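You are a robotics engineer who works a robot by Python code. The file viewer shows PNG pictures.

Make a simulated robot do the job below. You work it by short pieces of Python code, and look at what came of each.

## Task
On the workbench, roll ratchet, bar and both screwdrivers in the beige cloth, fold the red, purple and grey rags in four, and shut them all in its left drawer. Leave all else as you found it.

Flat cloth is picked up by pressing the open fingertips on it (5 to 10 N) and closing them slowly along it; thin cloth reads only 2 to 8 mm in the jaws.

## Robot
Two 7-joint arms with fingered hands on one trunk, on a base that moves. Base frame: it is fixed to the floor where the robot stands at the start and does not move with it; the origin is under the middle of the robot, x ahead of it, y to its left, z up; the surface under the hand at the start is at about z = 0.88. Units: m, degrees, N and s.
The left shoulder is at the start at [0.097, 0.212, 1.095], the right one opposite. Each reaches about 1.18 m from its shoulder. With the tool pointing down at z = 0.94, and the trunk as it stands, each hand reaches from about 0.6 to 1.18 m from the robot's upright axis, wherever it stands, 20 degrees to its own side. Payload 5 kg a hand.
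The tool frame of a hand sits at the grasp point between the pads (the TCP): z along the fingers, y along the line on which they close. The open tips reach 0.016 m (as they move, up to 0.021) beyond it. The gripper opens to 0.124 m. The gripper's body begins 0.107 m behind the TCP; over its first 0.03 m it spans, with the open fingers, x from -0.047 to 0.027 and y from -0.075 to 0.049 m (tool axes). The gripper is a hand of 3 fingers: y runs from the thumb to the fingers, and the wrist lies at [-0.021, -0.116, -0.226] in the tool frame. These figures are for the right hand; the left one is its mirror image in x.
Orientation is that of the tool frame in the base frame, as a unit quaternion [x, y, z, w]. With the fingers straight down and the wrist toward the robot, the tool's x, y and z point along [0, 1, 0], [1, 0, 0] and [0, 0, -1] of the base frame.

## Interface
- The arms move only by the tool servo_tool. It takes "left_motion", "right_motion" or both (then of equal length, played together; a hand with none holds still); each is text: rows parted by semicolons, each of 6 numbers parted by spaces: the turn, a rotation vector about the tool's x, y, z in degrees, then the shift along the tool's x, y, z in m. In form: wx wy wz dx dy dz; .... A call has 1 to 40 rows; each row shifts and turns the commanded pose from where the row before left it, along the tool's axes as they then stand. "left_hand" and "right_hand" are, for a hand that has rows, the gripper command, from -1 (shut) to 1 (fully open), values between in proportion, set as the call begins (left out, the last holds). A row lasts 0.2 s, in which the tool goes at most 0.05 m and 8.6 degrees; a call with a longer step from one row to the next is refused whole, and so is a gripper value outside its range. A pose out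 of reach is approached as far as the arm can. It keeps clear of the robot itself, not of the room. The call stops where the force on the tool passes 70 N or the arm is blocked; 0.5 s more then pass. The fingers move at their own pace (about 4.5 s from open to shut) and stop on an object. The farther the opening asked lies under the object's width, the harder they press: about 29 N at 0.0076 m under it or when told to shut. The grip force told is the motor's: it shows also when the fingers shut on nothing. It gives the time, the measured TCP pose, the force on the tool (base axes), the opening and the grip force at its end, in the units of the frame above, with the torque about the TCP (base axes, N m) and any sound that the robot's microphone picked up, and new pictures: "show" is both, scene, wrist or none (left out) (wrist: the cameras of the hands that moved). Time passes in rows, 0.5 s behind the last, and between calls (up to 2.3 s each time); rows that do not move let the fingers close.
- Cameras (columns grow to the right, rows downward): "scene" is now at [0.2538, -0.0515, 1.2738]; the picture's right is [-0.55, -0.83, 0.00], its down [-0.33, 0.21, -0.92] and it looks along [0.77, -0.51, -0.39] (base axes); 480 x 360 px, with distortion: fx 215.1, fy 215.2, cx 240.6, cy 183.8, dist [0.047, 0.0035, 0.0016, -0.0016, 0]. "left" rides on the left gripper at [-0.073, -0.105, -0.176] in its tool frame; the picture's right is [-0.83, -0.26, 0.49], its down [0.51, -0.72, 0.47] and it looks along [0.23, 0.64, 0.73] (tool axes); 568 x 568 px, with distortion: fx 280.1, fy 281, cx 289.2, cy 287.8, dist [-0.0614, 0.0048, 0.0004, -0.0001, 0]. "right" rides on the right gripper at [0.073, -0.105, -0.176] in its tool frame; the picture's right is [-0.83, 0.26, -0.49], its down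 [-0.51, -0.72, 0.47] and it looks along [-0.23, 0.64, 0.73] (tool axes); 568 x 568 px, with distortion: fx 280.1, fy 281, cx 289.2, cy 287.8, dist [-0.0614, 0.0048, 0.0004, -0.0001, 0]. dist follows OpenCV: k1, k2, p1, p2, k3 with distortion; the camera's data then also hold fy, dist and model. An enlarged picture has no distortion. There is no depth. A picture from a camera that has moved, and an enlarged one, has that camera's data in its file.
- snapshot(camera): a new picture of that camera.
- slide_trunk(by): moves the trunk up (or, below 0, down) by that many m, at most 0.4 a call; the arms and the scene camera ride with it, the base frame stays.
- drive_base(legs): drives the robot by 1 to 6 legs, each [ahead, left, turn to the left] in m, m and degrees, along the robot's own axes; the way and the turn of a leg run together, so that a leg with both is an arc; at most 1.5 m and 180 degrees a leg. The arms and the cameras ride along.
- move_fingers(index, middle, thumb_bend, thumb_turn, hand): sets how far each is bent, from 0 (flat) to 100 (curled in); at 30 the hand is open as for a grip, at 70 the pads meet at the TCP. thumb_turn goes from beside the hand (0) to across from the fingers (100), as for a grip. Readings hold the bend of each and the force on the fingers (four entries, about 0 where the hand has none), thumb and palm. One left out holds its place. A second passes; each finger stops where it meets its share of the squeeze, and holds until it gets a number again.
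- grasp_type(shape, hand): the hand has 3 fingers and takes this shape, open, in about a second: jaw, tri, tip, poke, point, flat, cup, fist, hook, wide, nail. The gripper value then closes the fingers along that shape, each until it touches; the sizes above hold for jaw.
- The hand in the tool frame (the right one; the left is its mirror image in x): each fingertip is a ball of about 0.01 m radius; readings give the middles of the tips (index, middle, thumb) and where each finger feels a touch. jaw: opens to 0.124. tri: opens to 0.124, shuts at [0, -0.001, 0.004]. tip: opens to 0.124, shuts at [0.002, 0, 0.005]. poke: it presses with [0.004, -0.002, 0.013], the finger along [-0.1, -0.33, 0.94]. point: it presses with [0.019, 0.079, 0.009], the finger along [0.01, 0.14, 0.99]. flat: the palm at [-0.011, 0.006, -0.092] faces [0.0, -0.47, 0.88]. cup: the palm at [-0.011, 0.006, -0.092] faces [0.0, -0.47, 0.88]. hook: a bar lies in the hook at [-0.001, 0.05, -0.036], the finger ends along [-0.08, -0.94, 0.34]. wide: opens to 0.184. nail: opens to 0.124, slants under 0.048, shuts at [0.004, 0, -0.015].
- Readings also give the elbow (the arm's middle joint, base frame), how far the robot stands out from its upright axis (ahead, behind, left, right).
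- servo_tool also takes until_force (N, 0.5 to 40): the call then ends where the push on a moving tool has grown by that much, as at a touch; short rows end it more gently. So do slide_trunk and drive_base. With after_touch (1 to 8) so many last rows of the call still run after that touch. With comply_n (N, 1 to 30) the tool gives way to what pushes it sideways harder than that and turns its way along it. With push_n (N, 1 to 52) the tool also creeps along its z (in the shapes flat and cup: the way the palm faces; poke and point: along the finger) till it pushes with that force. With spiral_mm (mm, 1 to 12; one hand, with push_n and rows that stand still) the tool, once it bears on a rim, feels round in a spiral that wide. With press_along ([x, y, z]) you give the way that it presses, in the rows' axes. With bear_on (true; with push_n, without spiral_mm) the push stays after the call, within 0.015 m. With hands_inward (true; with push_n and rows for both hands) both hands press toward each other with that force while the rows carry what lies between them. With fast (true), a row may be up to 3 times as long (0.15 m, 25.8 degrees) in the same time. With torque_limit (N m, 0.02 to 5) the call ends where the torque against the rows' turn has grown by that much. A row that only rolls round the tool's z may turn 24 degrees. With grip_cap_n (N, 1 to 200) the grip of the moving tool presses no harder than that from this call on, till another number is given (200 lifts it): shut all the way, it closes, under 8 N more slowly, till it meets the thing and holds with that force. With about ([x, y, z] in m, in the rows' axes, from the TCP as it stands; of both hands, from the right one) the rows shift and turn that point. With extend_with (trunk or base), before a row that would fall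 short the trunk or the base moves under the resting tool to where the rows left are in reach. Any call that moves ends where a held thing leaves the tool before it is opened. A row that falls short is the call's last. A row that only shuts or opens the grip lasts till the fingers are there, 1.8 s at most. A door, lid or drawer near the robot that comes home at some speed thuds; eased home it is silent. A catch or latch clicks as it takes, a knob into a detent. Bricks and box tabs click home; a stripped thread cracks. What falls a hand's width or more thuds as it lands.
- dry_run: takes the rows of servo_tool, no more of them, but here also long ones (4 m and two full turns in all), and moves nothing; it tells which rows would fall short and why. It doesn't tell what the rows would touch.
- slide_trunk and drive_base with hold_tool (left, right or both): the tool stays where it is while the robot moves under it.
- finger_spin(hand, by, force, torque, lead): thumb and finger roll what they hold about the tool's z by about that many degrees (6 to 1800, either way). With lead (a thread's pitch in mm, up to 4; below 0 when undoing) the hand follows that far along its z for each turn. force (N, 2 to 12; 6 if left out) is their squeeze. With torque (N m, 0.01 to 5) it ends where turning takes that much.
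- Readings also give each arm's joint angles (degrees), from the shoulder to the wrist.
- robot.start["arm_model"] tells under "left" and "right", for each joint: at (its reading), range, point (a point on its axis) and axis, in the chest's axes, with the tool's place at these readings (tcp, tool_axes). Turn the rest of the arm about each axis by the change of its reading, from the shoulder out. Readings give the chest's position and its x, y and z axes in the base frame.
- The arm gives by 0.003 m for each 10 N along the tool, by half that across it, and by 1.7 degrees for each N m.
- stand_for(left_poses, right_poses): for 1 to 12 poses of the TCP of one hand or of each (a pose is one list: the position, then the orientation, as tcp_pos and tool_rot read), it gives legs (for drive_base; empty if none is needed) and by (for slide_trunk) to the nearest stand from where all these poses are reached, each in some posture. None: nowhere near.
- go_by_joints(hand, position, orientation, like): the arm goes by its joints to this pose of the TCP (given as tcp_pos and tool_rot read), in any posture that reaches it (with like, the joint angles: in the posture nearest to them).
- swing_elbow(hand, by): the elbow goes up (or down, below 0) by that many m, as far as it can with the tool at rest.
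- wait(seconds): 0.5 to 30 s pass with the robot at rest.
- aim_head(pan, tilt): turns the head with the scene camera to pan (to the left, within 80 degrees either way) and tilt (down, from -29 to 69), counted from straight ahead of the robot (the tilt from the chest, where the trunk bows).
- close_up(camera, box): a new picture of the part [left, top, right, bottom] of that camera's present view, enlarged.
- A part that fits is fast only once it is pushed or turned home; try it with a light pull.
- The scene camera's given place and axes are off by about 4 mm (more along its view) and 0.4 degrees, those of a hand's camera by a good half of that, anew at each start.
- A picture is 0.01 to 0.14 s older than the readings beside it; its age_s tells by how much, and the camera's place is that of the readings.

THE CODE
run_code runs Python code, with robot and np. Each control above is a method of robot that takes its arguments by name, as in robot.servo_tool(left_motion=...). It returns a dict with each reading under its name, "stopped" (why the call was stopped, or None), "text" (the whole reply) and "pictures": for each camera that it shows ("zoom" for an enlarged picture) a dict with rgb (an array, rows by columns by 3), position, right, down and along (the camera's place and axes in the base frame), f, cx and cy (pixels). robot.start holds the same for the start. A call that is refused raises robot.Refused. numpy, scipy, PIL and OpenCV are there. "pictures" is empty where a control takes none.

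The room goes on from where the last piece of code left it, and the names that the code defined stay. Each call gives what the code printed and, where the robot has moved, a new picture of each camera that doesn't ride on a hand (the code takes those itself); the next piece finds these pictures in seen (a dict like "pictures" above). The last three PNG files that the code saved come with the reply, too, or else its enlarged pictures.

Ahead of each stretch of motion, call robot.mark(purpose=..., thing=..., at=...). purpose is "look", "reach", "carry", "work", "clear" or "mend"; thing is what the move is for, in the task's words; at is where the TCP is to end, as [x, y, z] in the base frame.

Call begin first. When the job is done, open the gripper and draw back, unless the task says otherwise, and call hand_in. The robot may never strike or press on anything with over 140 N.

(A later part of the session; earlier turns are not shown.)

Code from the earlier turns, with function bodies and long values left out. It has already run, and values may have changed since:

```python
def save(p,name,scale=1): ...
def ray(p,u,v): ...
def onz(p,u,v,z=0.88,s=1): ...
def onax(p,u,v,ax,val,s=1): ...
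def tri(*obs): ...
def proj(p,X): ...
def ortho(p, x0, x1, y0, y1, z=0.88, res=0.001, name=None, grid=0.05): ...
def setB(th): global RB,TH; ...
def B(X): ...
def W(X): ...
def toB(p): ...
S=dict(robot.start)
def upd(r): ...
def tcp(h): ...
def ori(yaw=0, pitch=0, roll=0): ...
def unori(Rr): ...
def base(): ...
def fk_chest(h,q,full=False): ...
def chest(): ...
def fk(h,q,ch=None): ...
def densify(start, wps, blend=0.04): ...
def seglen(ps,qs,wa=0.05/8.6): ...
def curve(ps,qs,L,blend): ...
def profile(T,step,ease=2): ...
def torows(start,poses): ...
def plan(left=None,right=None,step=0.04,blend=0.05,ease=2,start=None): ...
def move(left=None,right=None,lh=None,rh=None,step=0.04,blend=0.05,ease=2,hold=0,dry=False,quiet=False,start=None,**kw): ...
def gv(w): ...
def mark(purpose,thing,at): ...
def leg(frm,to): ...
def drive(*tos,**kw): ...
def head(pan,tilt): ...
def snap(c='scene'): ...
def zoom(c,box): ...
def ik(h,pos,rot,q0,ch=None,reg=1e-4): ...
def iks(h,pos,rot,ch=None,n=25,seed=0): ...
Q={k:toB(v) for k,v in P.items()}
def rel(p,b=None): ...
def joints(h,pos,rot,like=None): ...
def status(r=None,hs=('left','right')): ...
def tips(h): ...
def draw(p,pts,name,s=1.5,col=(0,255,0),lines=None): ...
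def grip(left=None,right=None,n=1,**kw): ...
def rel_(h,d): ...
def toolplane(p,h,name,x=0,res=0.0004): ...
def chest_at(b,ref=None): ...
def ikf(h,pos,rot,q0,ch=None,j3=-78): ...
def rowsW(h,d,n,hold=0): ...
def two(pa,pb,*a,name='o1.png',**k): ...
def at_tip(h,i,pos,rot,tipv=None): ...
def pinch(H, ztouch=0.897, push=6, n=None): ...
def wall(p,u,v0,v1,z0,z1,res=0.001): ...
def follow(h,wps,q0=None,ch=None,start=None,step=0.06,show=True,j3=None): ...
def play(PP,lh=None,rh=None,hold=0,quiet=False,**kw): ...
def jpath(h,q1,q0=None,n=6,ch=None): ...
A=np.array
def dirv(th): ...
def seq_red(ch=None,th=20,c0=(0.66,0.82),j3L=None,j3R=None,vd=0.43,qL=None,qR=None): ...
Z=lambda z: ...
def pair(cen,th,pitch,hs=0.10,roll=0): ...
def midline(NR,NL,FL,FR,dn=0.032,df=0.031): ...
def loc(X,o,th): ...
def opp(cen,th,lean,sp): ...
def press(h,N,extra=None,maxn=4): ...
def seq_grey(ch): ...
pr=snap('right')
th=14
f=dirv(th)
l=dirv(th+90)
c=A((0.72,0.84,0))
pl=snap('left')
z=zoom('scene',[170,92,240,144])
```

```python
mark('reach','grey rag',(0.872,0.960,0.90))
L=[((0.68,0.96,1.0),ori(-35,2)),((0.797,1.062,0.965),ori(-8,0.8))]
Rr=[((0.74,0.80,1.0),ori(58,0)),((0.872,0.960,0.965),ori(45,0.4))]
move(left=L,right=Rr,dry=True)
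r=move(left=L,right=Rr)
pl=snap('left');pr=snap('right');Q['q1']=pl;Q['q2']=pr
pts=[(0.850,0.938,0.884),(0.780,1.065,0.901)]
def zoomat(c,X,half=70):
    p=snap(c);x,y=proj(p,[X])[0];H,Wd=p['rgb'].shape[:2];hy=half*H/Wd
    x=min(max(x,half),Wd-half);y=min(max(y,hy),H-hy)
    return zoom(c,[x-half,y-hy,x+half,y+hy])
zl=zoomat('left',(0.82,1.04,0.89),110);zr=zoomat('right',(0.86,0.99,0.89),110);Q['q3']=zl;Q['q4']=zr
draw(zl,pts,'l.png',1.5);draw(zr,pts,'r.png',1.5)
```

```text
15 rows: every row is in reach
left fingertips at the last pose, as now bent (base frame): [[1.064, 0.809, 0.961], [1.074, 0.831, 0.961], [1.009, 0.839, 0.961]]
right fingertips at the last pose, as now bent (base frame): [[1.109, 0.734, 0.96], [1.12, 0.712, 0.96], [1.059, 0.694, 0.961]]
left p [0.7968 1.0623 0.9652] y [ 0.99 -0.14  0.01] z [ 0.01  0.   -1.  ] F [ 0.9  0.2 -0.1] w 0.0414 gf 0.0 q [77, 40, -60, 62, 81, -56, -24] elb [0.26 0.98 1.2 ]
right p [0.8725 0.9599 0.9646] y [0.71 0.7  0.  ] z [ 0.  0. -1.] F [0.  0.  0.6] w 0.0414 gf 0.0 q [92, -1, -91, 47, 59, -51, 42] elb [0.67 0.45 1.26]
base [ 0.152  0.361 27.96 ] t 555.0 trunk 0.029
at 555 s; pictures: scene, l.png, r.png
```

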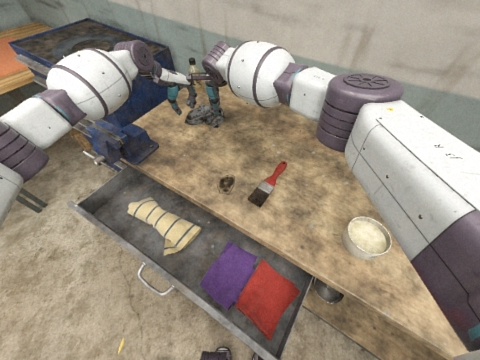

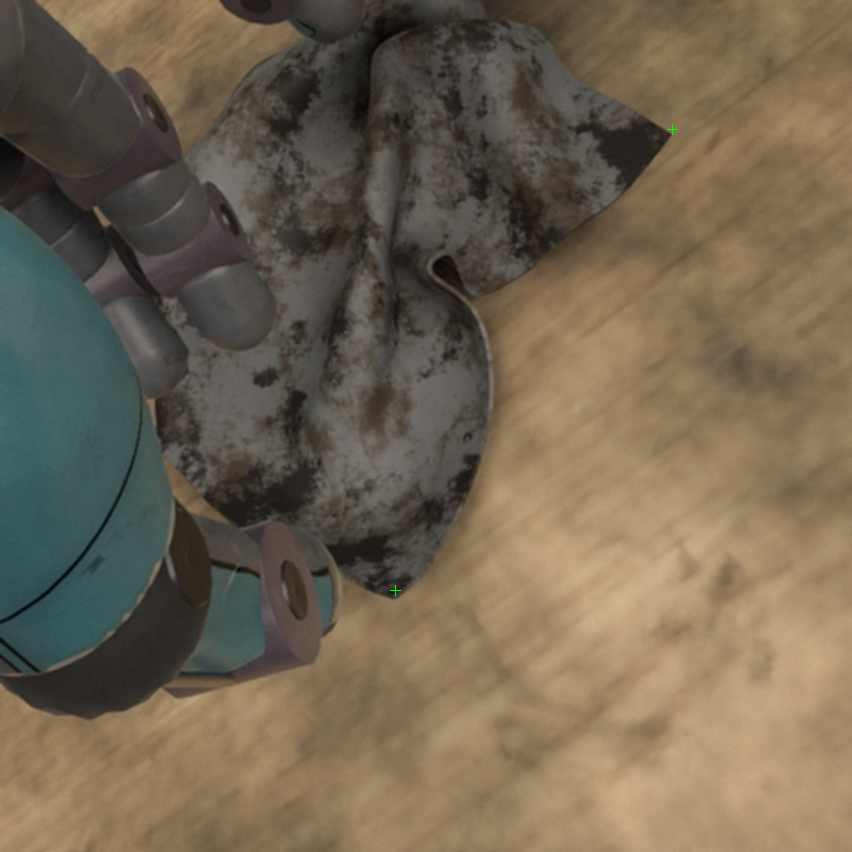

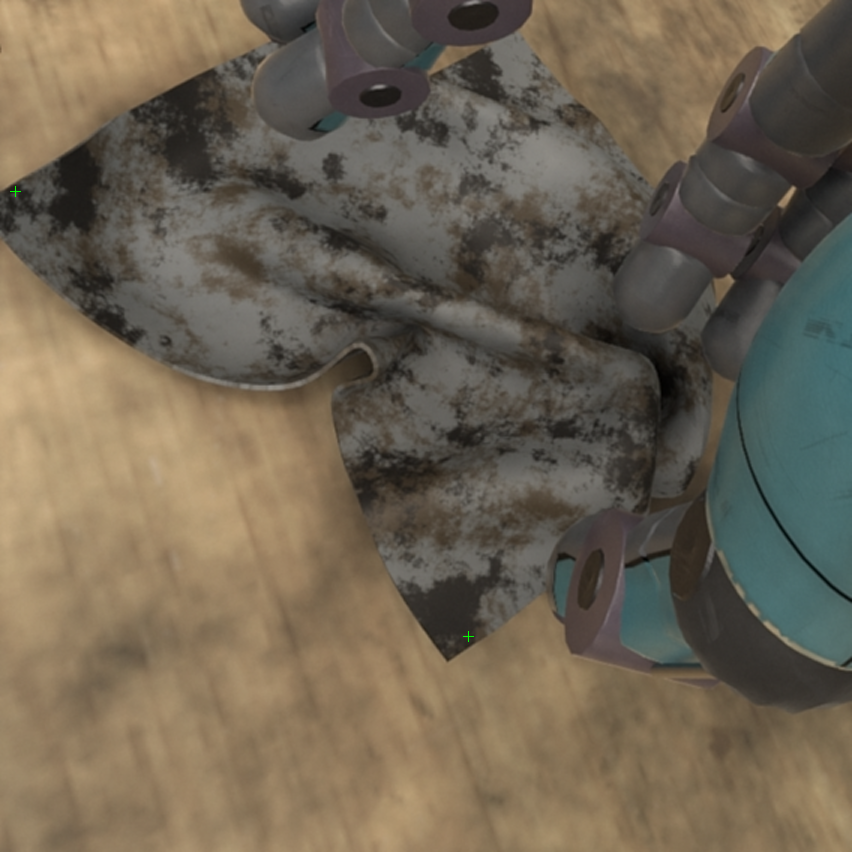

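```python
C1=onz(zr,448,660,0.885,1.5);C2=onz(zl,397,598,0.901,1.5);print(C1,C2, onz(zl,672,133,0.885,1.5))
print('pleat top',tri((zl,440,256,1.5),(zr,362,346,1.5)))
print('ridge end',tri((zl,378,45,1.5),(zr,650,362,1.5)))
print('fold-under',tri((zl,542,32,1.5),(zr,648,512,1.5)))
def tipsat(h,pos,rot): return [A(pos)+rot.apply(A(t))-Z(0.01) for t in S[h+'_fingertips']]
yR=42;yL=-8
pR=C1+dirv(yR)*0.035;pR[2]=0.9;pL=C2+dirv(yL)*0.022;pL[2]=0.9
print(pR,pL)
draw(zr,tipsat('right',pR,ori(yR,0.4)),'r.png',1.5);draw(zl,tipsat('left',pL,ori(yL,0.8)),'l.png',1.5)
print(S['left_fingertips'],S['right_fingertips'])
```

```text
[0.8432 0.935  0.885 ] [0.7783 1.0655 0.901 ] [0.8483 0.939  0.885 ]
pleat top (array([0.8393, 1.0079, 0.9134]), [0.002, 0.002])
ridge end (array([0.913 , 0.9841, 0.915 ]), [0.0033, 0.0033])
fold-under (array([0.903 , 0.9458, 0.8924]), [0.0025, 0.0025])
[0.8692 0.9585 0.9   ] [0.8001 1.0625 0.9   ]
[[-0.008, 0.0306, 0.0047], [0.0165, 0.0311, 0.0049], [-0.0011, -0.032, 0.0033]] [[0.0085, 0.0313, 0.0053], [-0.015, 0.0303, 0.0051], [0.0002, -0.0317, 0.0037]]
at 555 s; pictures: r.png, l.png
```

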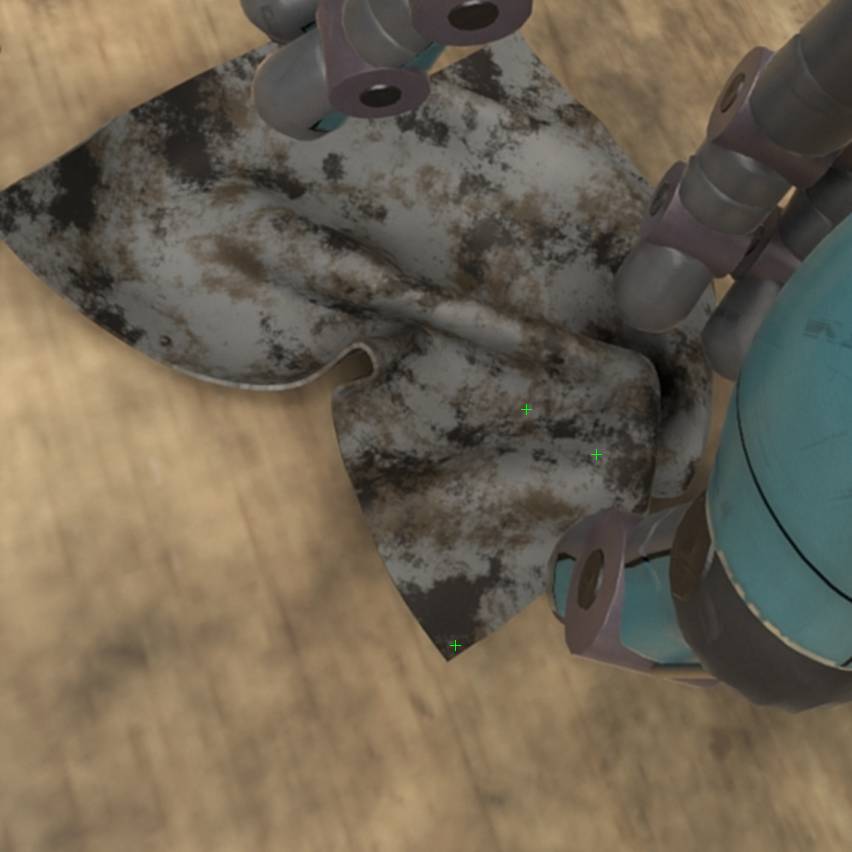

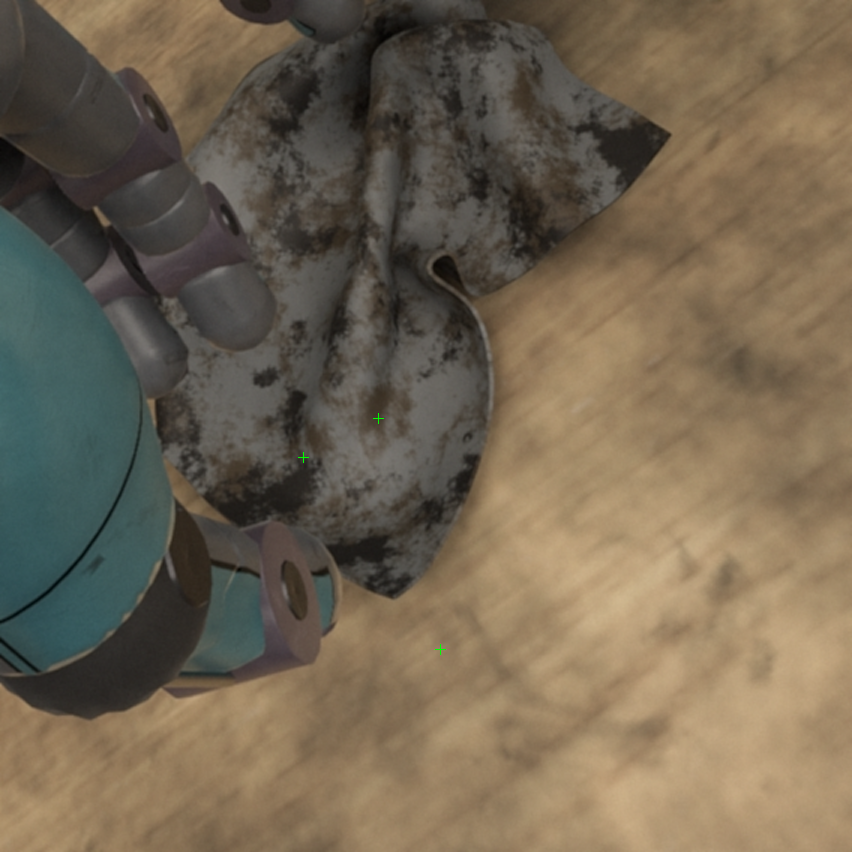

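```python
yR=50;yL=-8
pR=C1+dirv(yR)*0.032;pR[2]=0.9015;pL=C2+dirv(yL)*0.022;pL[2]=0.9015
mark('reach','grey rag',pR)
r=move(left=[(pL+Z(0.03),ori(yL,0.8)),(pL,ori(yL,0.8))],right=[(pR+Z(0.03),ori(yR,0.4)),(pR,ori(yR,0.4))],step=0.015,blend=0.01)
mark('work','grey rag',pR)
z3='; '.join(['0 0 0 0 0 0']*3)
r=upd(robot.servo_tool(left_motion=z3,right_motion=z3,push_n=7,bear_on=True));status(r)
z12='; '.join(['0 0 0 0 0 0']*10)
r=upd(robot.servo_tool(left_motion=z12,right_motion=z12,left_hand=-1,right_hand=-1,push_n=7,grip_cap_n=200));status(r)
zl=zoomat('left',tcp('left')[0]-Z(0.01),80);zr=zoomat('right',tcp('right')[0]-Z(0.01),80)
save(zl,'l.png',1.3);save(zr,'r.png',1.3)
z=zoom('scene',[170,85,240,137]);save(z,'z.png',2)
```

```text
left p [0.8013 1.0622 0.9012] y [ 0.99 -0.14  0.02] z [ 0.02 -0.01 -1.  ] F [0.8 0.  0. ] w 0.0414 gf 0.0 q [74, 37, -61, 56, 83, -51, -29] elb [0.27 0.96 1.17]
right p [0.8645 0.9598 0.902 ] y [0.64 0.77 0.01] z [ 0.01  0.   -1.  ] F [0.  0.  1.1] w 0.0414 gf 0.0 q [88, -2, -92, 43, 59, -45, 35] elb [0.66 0.45 1.23]
base [ 0.152  0.361 27.96 ] t 556.7 trunk 0.029
  + left_mean force : [0.66, 0.01, 3.45]
  + left_still pressing with : 7
  + left_touch : [None, None, [-0.0049, -0.0363, 0.016]]
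  + right_mean force : [0.09, 0.27, 2.42]
  + right_still pressing with : 7
left p [0.8004 1.0615 0.8998] y [ 0.99 -0.14  0.02] z [ 0.02 -0.   -1.  ] F [0.8 0.2 6.7] w 0.0414 gf 0.1 q [74, 37, -61, 56, 83, -51, -29] elb [0.27 0.96 1.17]
right p [0.8635 0.9599 0.8997] y [0.64 0.77 0.01] z [ 0.01  0.01 -1.  ] F [0.2 0.5 4.4] w 0.0418 gf 0.0 q [88, -2, -92, 43, 59, -45, 35] elb [0.65 0.45 1.22]
base [ 0.152  0.361 27.96 ] t 557.4 trunk 0.029
  + left_mean force : [-1.23, -0.1, 6.76]
  + right_mean force : [0.42, -0.82, 6.55]
  + right_touch : [None, None, [0.0042, -0.0171, 0.016]]
left p [0.8003 1.0613 0.9005] y [ 0.99 -0.14  0.02] z [ 0.02 -0.01 -1.  ] F [-1.3 -0.   5.9] w 0.0 gf 29.2 q [74, 37, -61, 56, 83, -51, -29] elb [0.27 0.96 1.17]
right p [0.8635 0.9596 0.8987] y [0.64 0.77 0.01] z [ 0.01  0.   -1.  ] F [ 0.8 -1.4  6.9] w 0.0 gf 29.1 q [88, -2, -92, 42, 59, -45, 35] elb [0.65 0.45 1.22]
base [ 0.152  0.361 27.96 ] t 561.8 trunk 0.029
at 562 s; pictures: scene, l.png, r.png, z.png
```

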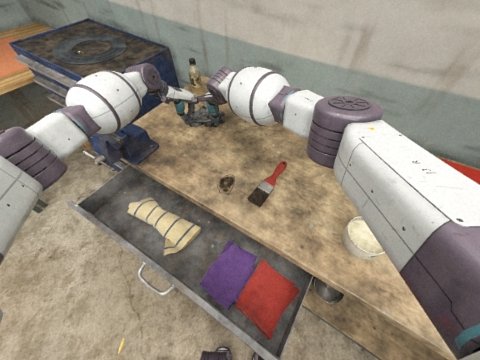

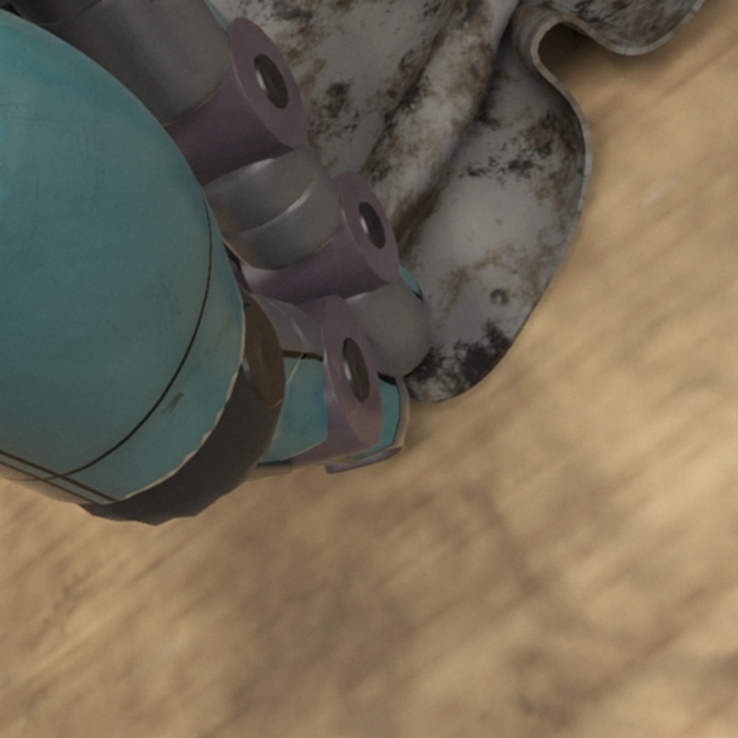

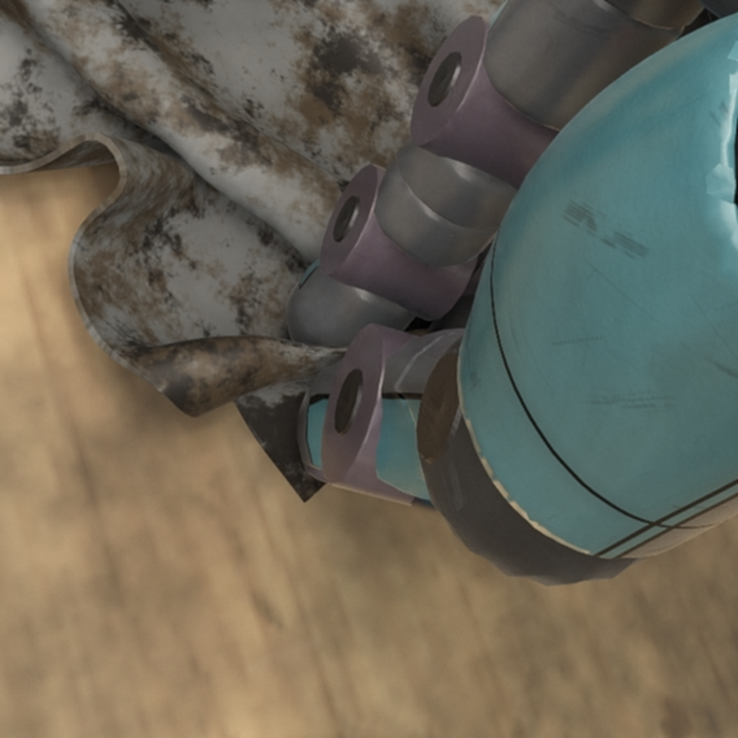

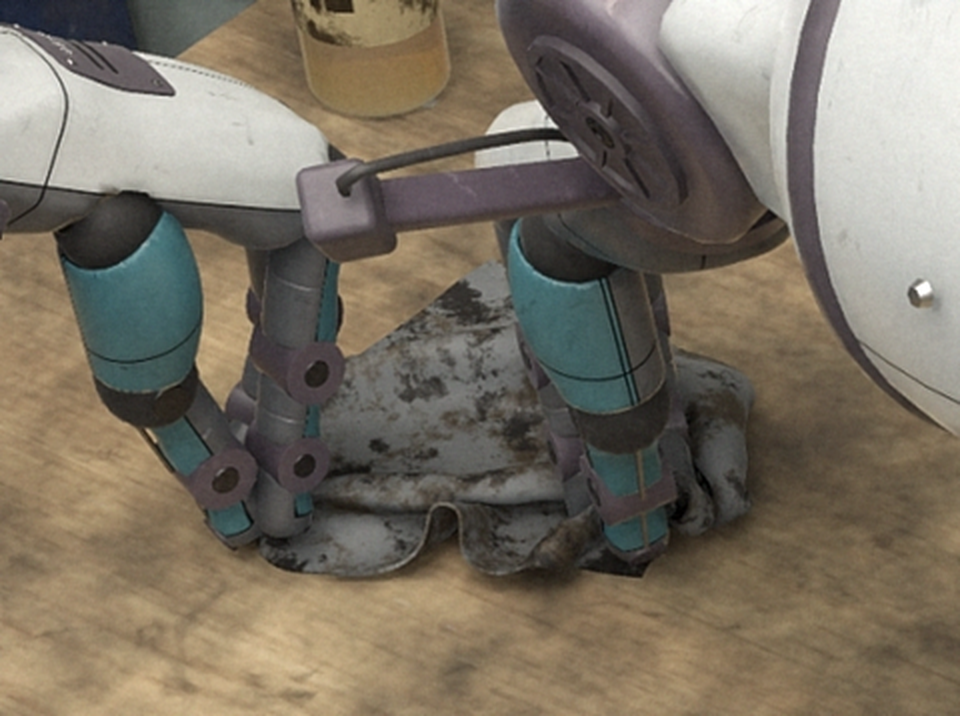

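```python
X=tcp('left')[0]-Z(0.005)
save(zoomat('left',X,40),'l.png',1.3);save(zoomat('right',X,45),'r.png',1.3);save(zoomat('scene',X,16),'z.png',1.6)
print(S['left_fingertips'],S['right_fingertips'],S['left_finger forces'],S['right_finger forces'],S['left_bend'],S['right_bend'])
```

```text
[[-0.0089, -0.0008, 0.0034], [0.016, 0.0019, 0.005], [0.0027, -0.0086, 0.004]] [[0.0095, 0.0037, 0.0049], [-0.0144, 0.0029, 0.003], [-0.0005, -0.0111, 0.0048]] [0.0, 0.0, 0.0, 0.0, 0.1, 0.0] [0.0, 0.0, 0.1, 0.1, 2.6, 0.1] [71.0, 71.0, 70.0, 100.0] [70.0, 72.0, 70.0, 100.0]
at 562 s; pictures: l.png, r.png, z.png
```

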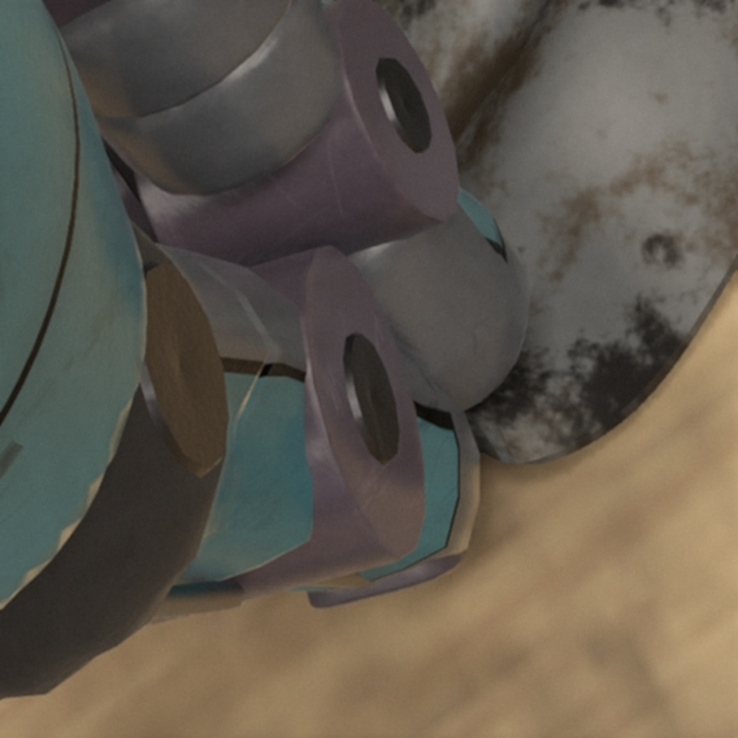

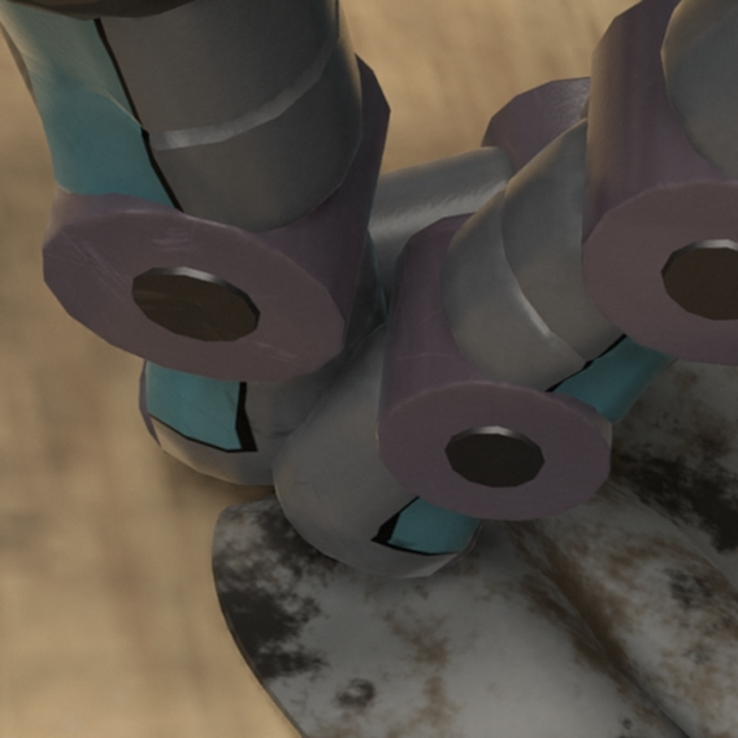

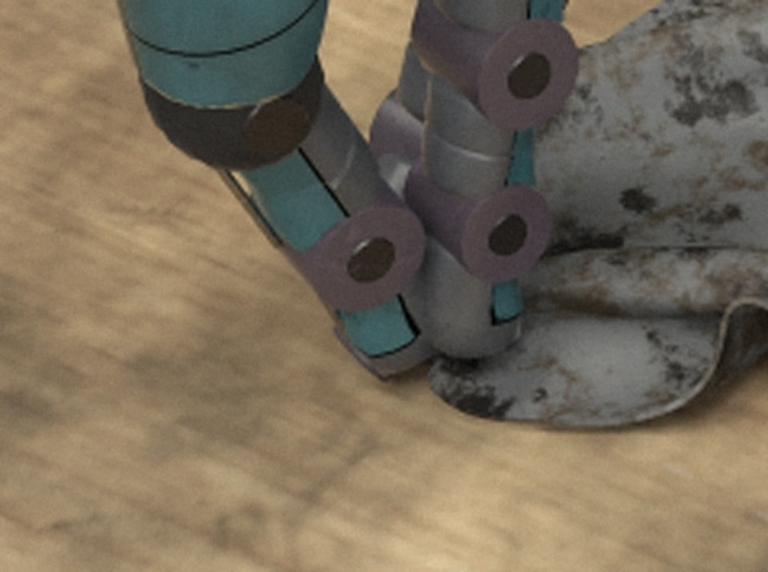

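```python
p0=tcp('left')[0]
mark('carry','grey rag',p0+Z(0.035))
r=move(left=[(p0+Z(0.035),None)],step=0.012,ease=0)
X=p0
save(zoomat('left',X,70),'l.png',1.3);save(zoomat('right',X,70),'r.png',1.3);save(zoomat('scene',X+A((0.03,-0.03,0)),30),'z.png',1.8)
```

```text
+ right_touch : [None, None, [0.004, -0.0164, 0.0164]]
left p [0.8016 1.0625 0.9322] y [ 0.99 -0.14  0.02] z [ 0.02 -0.01 -1.  ] F [ 0.8  0.1 -0.2] w 0.0 gf 29.0 q [76, 38, -60, 58, 82, -53, -27] elb [0.26 0.97 1.18]
base [ 0.152  0.361 27.96 ] t 563.6 trunk 0.029
at 564 s; pictures: scene, l.png, r.png, z.png
```

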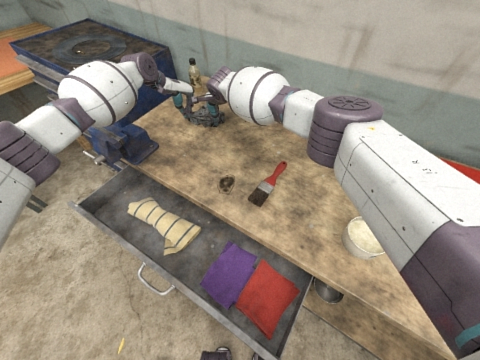

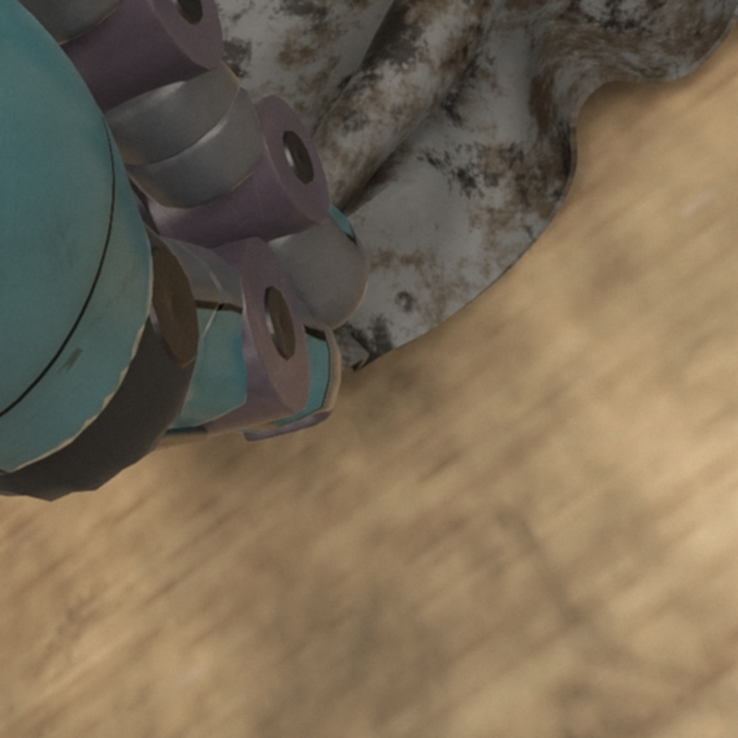

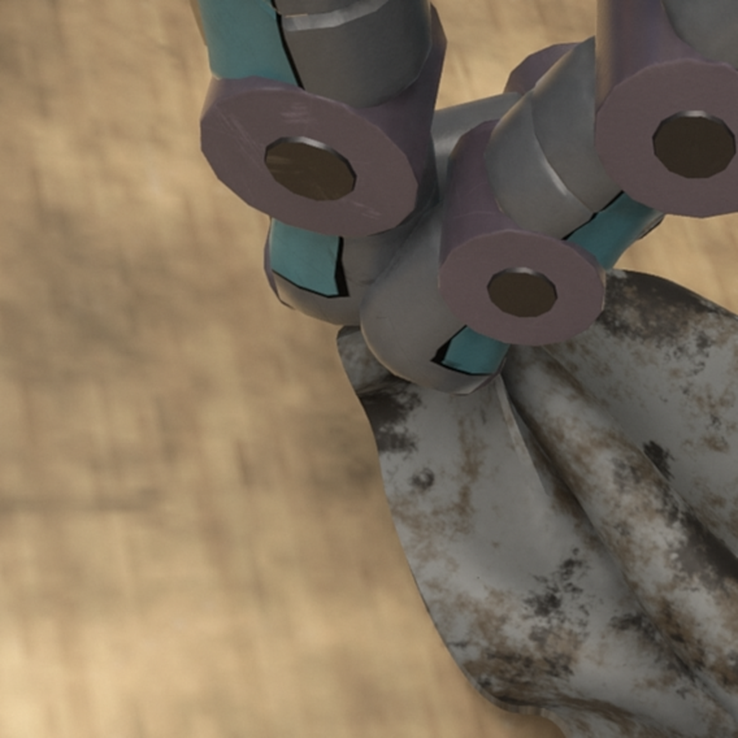

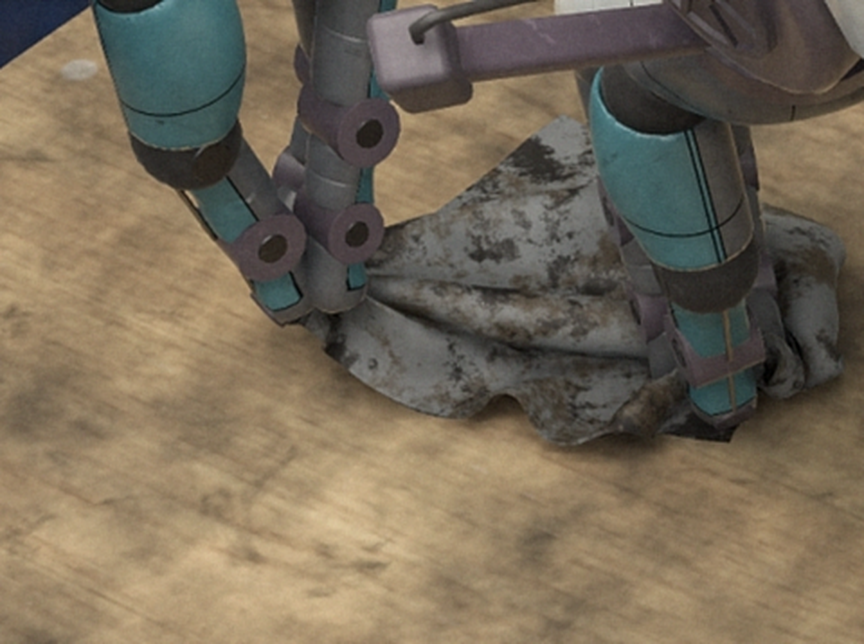

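```python
th=20;l=dirv(th+90);c=A((0.785,0.965,1.07))
L=[(c+l*0.085,ori(th-35,8))];Rr=[(c-l*0.085,ori(th+35,8))]
follow('right',Rr);follow('left',L)
mark('carry','grey rag',Rr[0][0])
r=move(left=L,right=Rr,step=0.025)
save(snap('left'),'l.png',1.3);save(snap('right'),'r.png',1.3);save(zoomat('scene',(0.80,0.98,0.98),55),'z.png',1.8)
```

```text
right [0.814 0.885 1.07 ] err 0.0 q [ 98.  17. -92.  82.  53. -53.  51.] elb [0.74 0.31 1.31] wr [0.75 0.75 1.28]
left [0.756 1.045 1.07 ] err 0.0 q [ 80.  50. -60.  75.  92. -56. -27.] elb [0.19 1.01 1.23] wr [0.62 1.1  1.28]
left p [0.7573 1.0397 1.0687] y [ 0.95 -0.27  0.14] z [ 0.13 -0.05 -0.99] F [  3.9 -12.8  -1. ] w 0.0 gf 28.8 q [77, 48, -55, 75, 89, -58, -28] elb [0.19 1.01 1.22]
right p [0.8114 0.8882 1.0668] y [0.56 0.81 0.15] z [ 0.08  0.13 -0.99] F [-3.3 12.8  0.8] w 0.0 gf 29.0 q [97, 17, -90, 82, 51, -53, 50] elb [0.74 0.31 1.3 ]
base [ 0.152  0.361 27.96 ] t 566.0 trunk 0.029
at 567 s; pictures: scene, l.png, r.png, z.png
```

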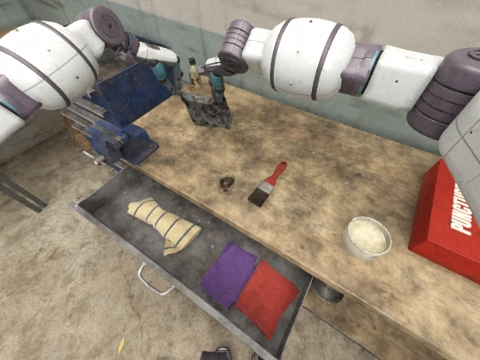

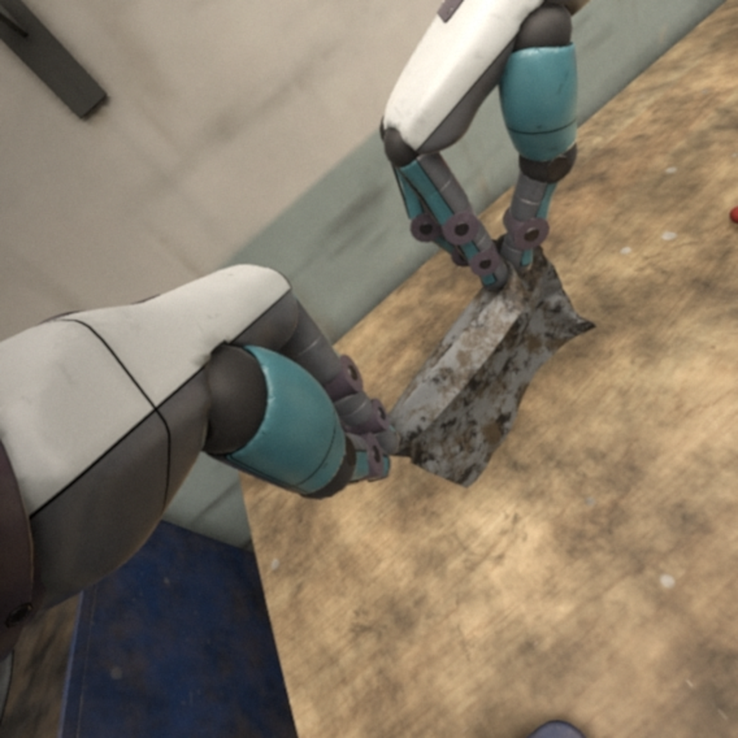

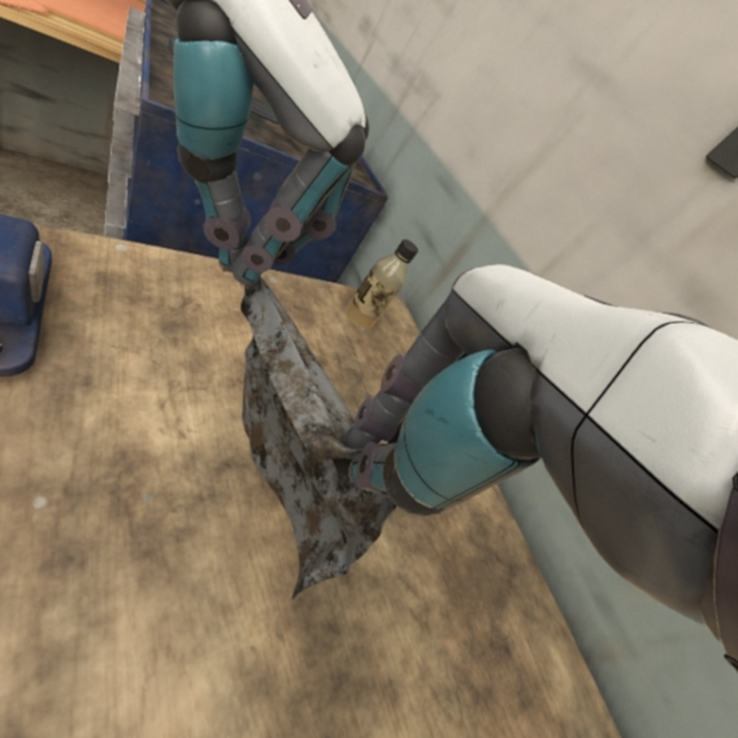

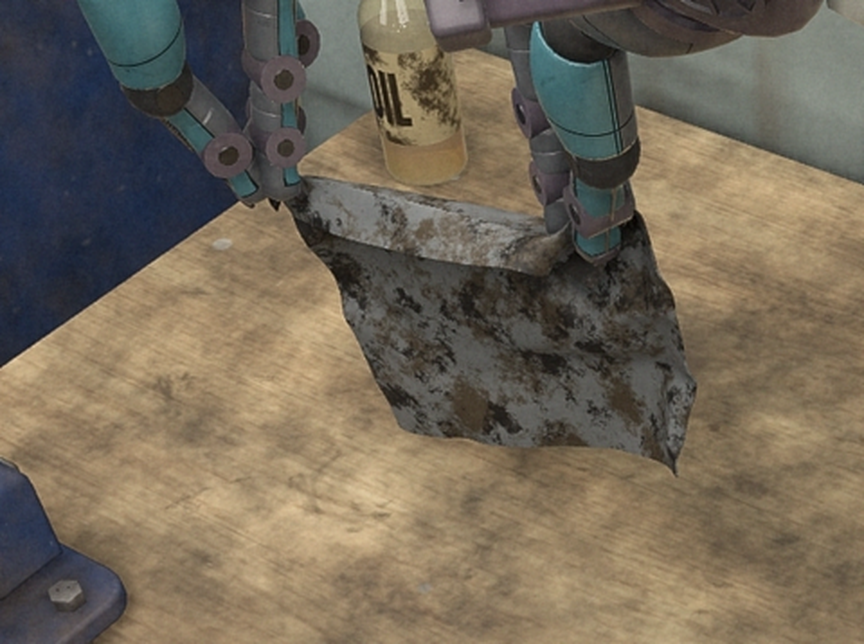

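```python
pl_,pr_=tcp('left')[0],tcp('right')[0];d=(pl_-pr_)/np.linalg.norm(pl_-pr_);print(np.linalg.norm(pl_-pr_))
r=move(left=[(pl_-d*0.002,None)],right=[(pr_+d*0.002,None)],step=0.01,ease=0)
zl=zoomat('left',(0.80,0.95,0.99),110);zr=zoomat('right',(0.79,0.98,0.99),130);zs=zoomat('scene',(0.79,0.965,0.98),42)
Q['q5'],Q['q6'],Q['q7']=zl,zr,zs
save(zl,'l.png',1.5);save(zr,'r.png',1.5);save(zs,'z.png',2)
```

```text
0.16084818929661598
left p [0.7577 1.0386 1.0687] y [ 0.95 -0.27  0.14] z [ 0.13 -0.04 -0.99] F [ 3.  -9.8 -0.7] w 0.0 gf 29.3 q [77, 48, -55, 76, 89, -58, -27] elb [0.19 1.01 1.22]
right p [0.8118 0.8888 1.0671] y [0.57 0.81 0.15] z [ 0.08  0.12 -0.99] F [-2.6  9.8  0.5] w 0.0 gf 29.4 q [97, 17, -90, 82, 51, -54, 50] elb [0.74 0.31 1.3 ]
base [ 0.152  0.361 27.96 ] t 569.4 trunk 0.029
at 569 s; pictures: scene, l.png, r.png, z.png
```

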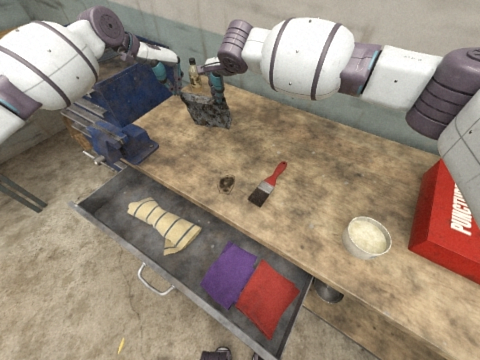

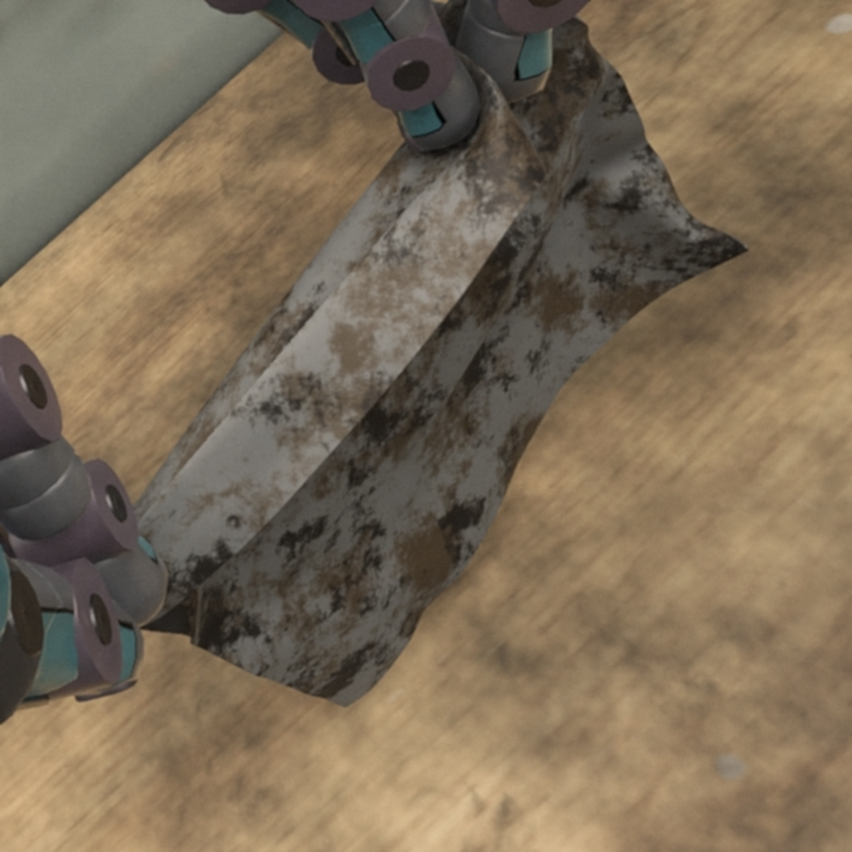

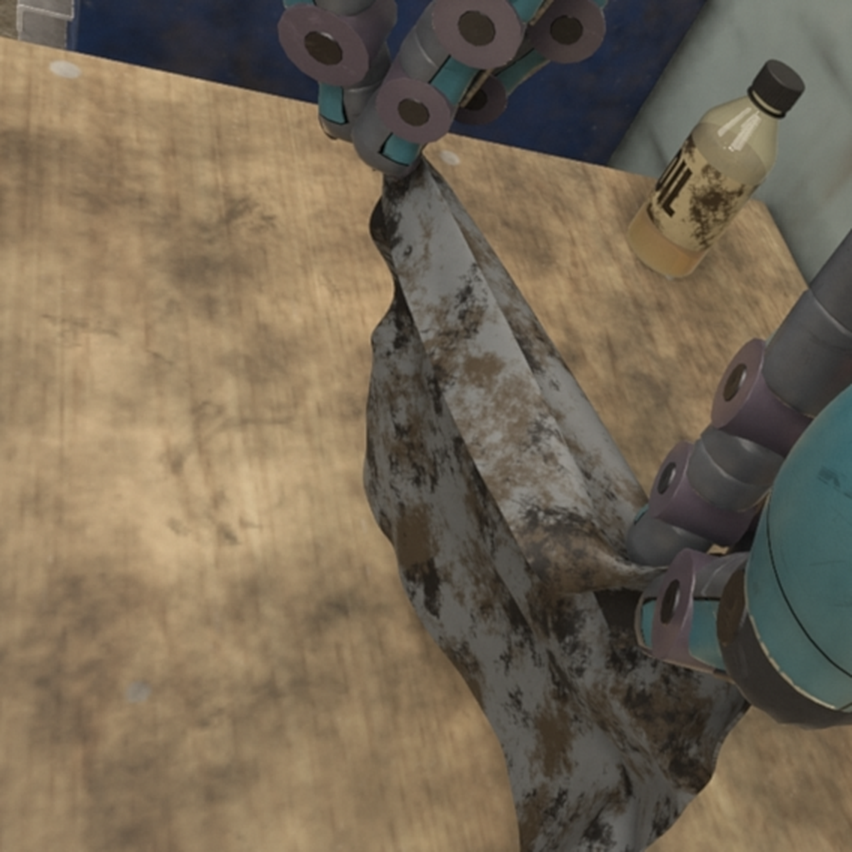

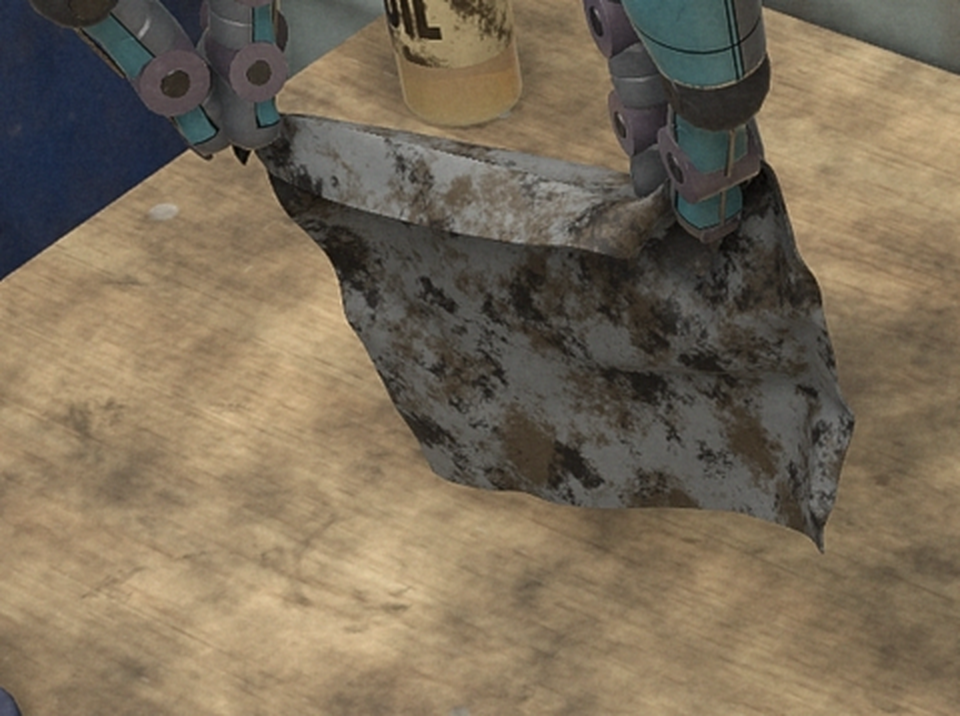

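```python
BR=tri((zl,747,250,1.5),(zs,823,552,2));BL=tri((zl,347,706,1.5),(zs,440,478,2));print(BR,BL,np.linalg.norm(BR[0]-BL[0]))
print('hem kink',tri((zl,545,178,1.5),(zs,635,258,2),(zr,540,592,1.5)))
print('right bulge',tri((zl,690,215,1.5),(zs,853,420,2)))
print('brown patch',tri((zl,425,555,1.5),(zs,530,450,2),(zr,415,535,1.5)))
print('left kink',tri((zl,192,640,1.5),(zs,285,205,2),(zr,372,228,1.5)))
print(tcp('left')[0],tcp('right')[0])
```

```text
(array([0.801 , 0.8327, 0.9473]), [0.0004, 0.0004]) (array([0.8046, 1.018 , 0.8943]), [0.0016, 0.0016]) 0.19278971518270474
hem kink (array([0.7861, 0.8951, 1.0442]), [0.0015, 0.0054, 0.006])
right bulge (array([0.819 , 0.8394, 0.9747]), [0.0124, 0.0124])
brown patch (array([0.8004, 0.9667, 0.9336]), [0.0018, 0.0035, 0.0042])
left kink (array([0.7672, 1.0295, 1.0266]), [0.0018, 0.0047, 0.0036])
[0.7577 1.0386 1.0687] [0.8118 0.8888 1.0671]
at 569 s; pictures: none, as the robot has not moved
```

```python
th=15;f=dirv(th);l=dirv(th+90);c0=A((0.70,0.945,0))
L=[(c0+l*0.072+Z(1.085),ori(th-40,5))];Rr=[(c0-l*0.072+Z(1.047),ori(th+40,5))]
follow('right',Rr);follow('left',L)
mark('carry','grey rag',Rr[0][0])
r=move(left=L,right=Rr,step=0.025,hold=2)
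zl=zoomat('left',c0+A((0.02,-0.02,0.97)),125);zr=zoomat('right',c0+A((0.02,-0.02,0.97)),150);zs=zoomat('scene',c0+A((0.0,-0.01,0.97)),45)
Q['q5'],Q['q6'],Q['q7']=zl,zr,zs
save(zl,'l.png',1.5);save(zr,'r.png',1.5);save(zs,'z.png',2)
```

```text
right [0.719 0.875 1.047] err 0.0 q [ 95.  17. -90.  93.  47. -63.  58.] elb [0.73 0.32 1.28] wr [0.66 0.75 1.26]
left [0.681 1.015 1.085] err 0.0 q [ 76.  56. -55.  86.  95. -64. -33.] elb [0.14 1.02 1.23] wr [0.57 1.09 1.3 ]
  + left_mean force : [-0.03, -6.09, -2.1]
  + right_mean force : [0.31, 5.99, 1.92]
left p [0.6805 1.0164 1.0844] y [ 0.9  -0.42  0.09] z [ 0.08 -0.03 -1.  ] F [ 1.8 -6.  -2.1] w 0.0 gf 28.9 q [75, 56, -54, 86, 95, -64, -33] elb [0.13 1.02 1.23]
right p [0.7205 0.8741 1.0468] y [0.57 0.82 0.09] z [ 0.06  0.07 -1.  ] F [-1.1  5.8  1.9] w 0.0 gf 28.9 q [96, 17, -91, 93, 47, -62, 59] elb [0.73 0.32 1.29]
base [ 0.152  0.361 27.96 ] t 571.2 trunk 0.029
at 571 s; pictures: scene, l.png, r.png, z.png
```

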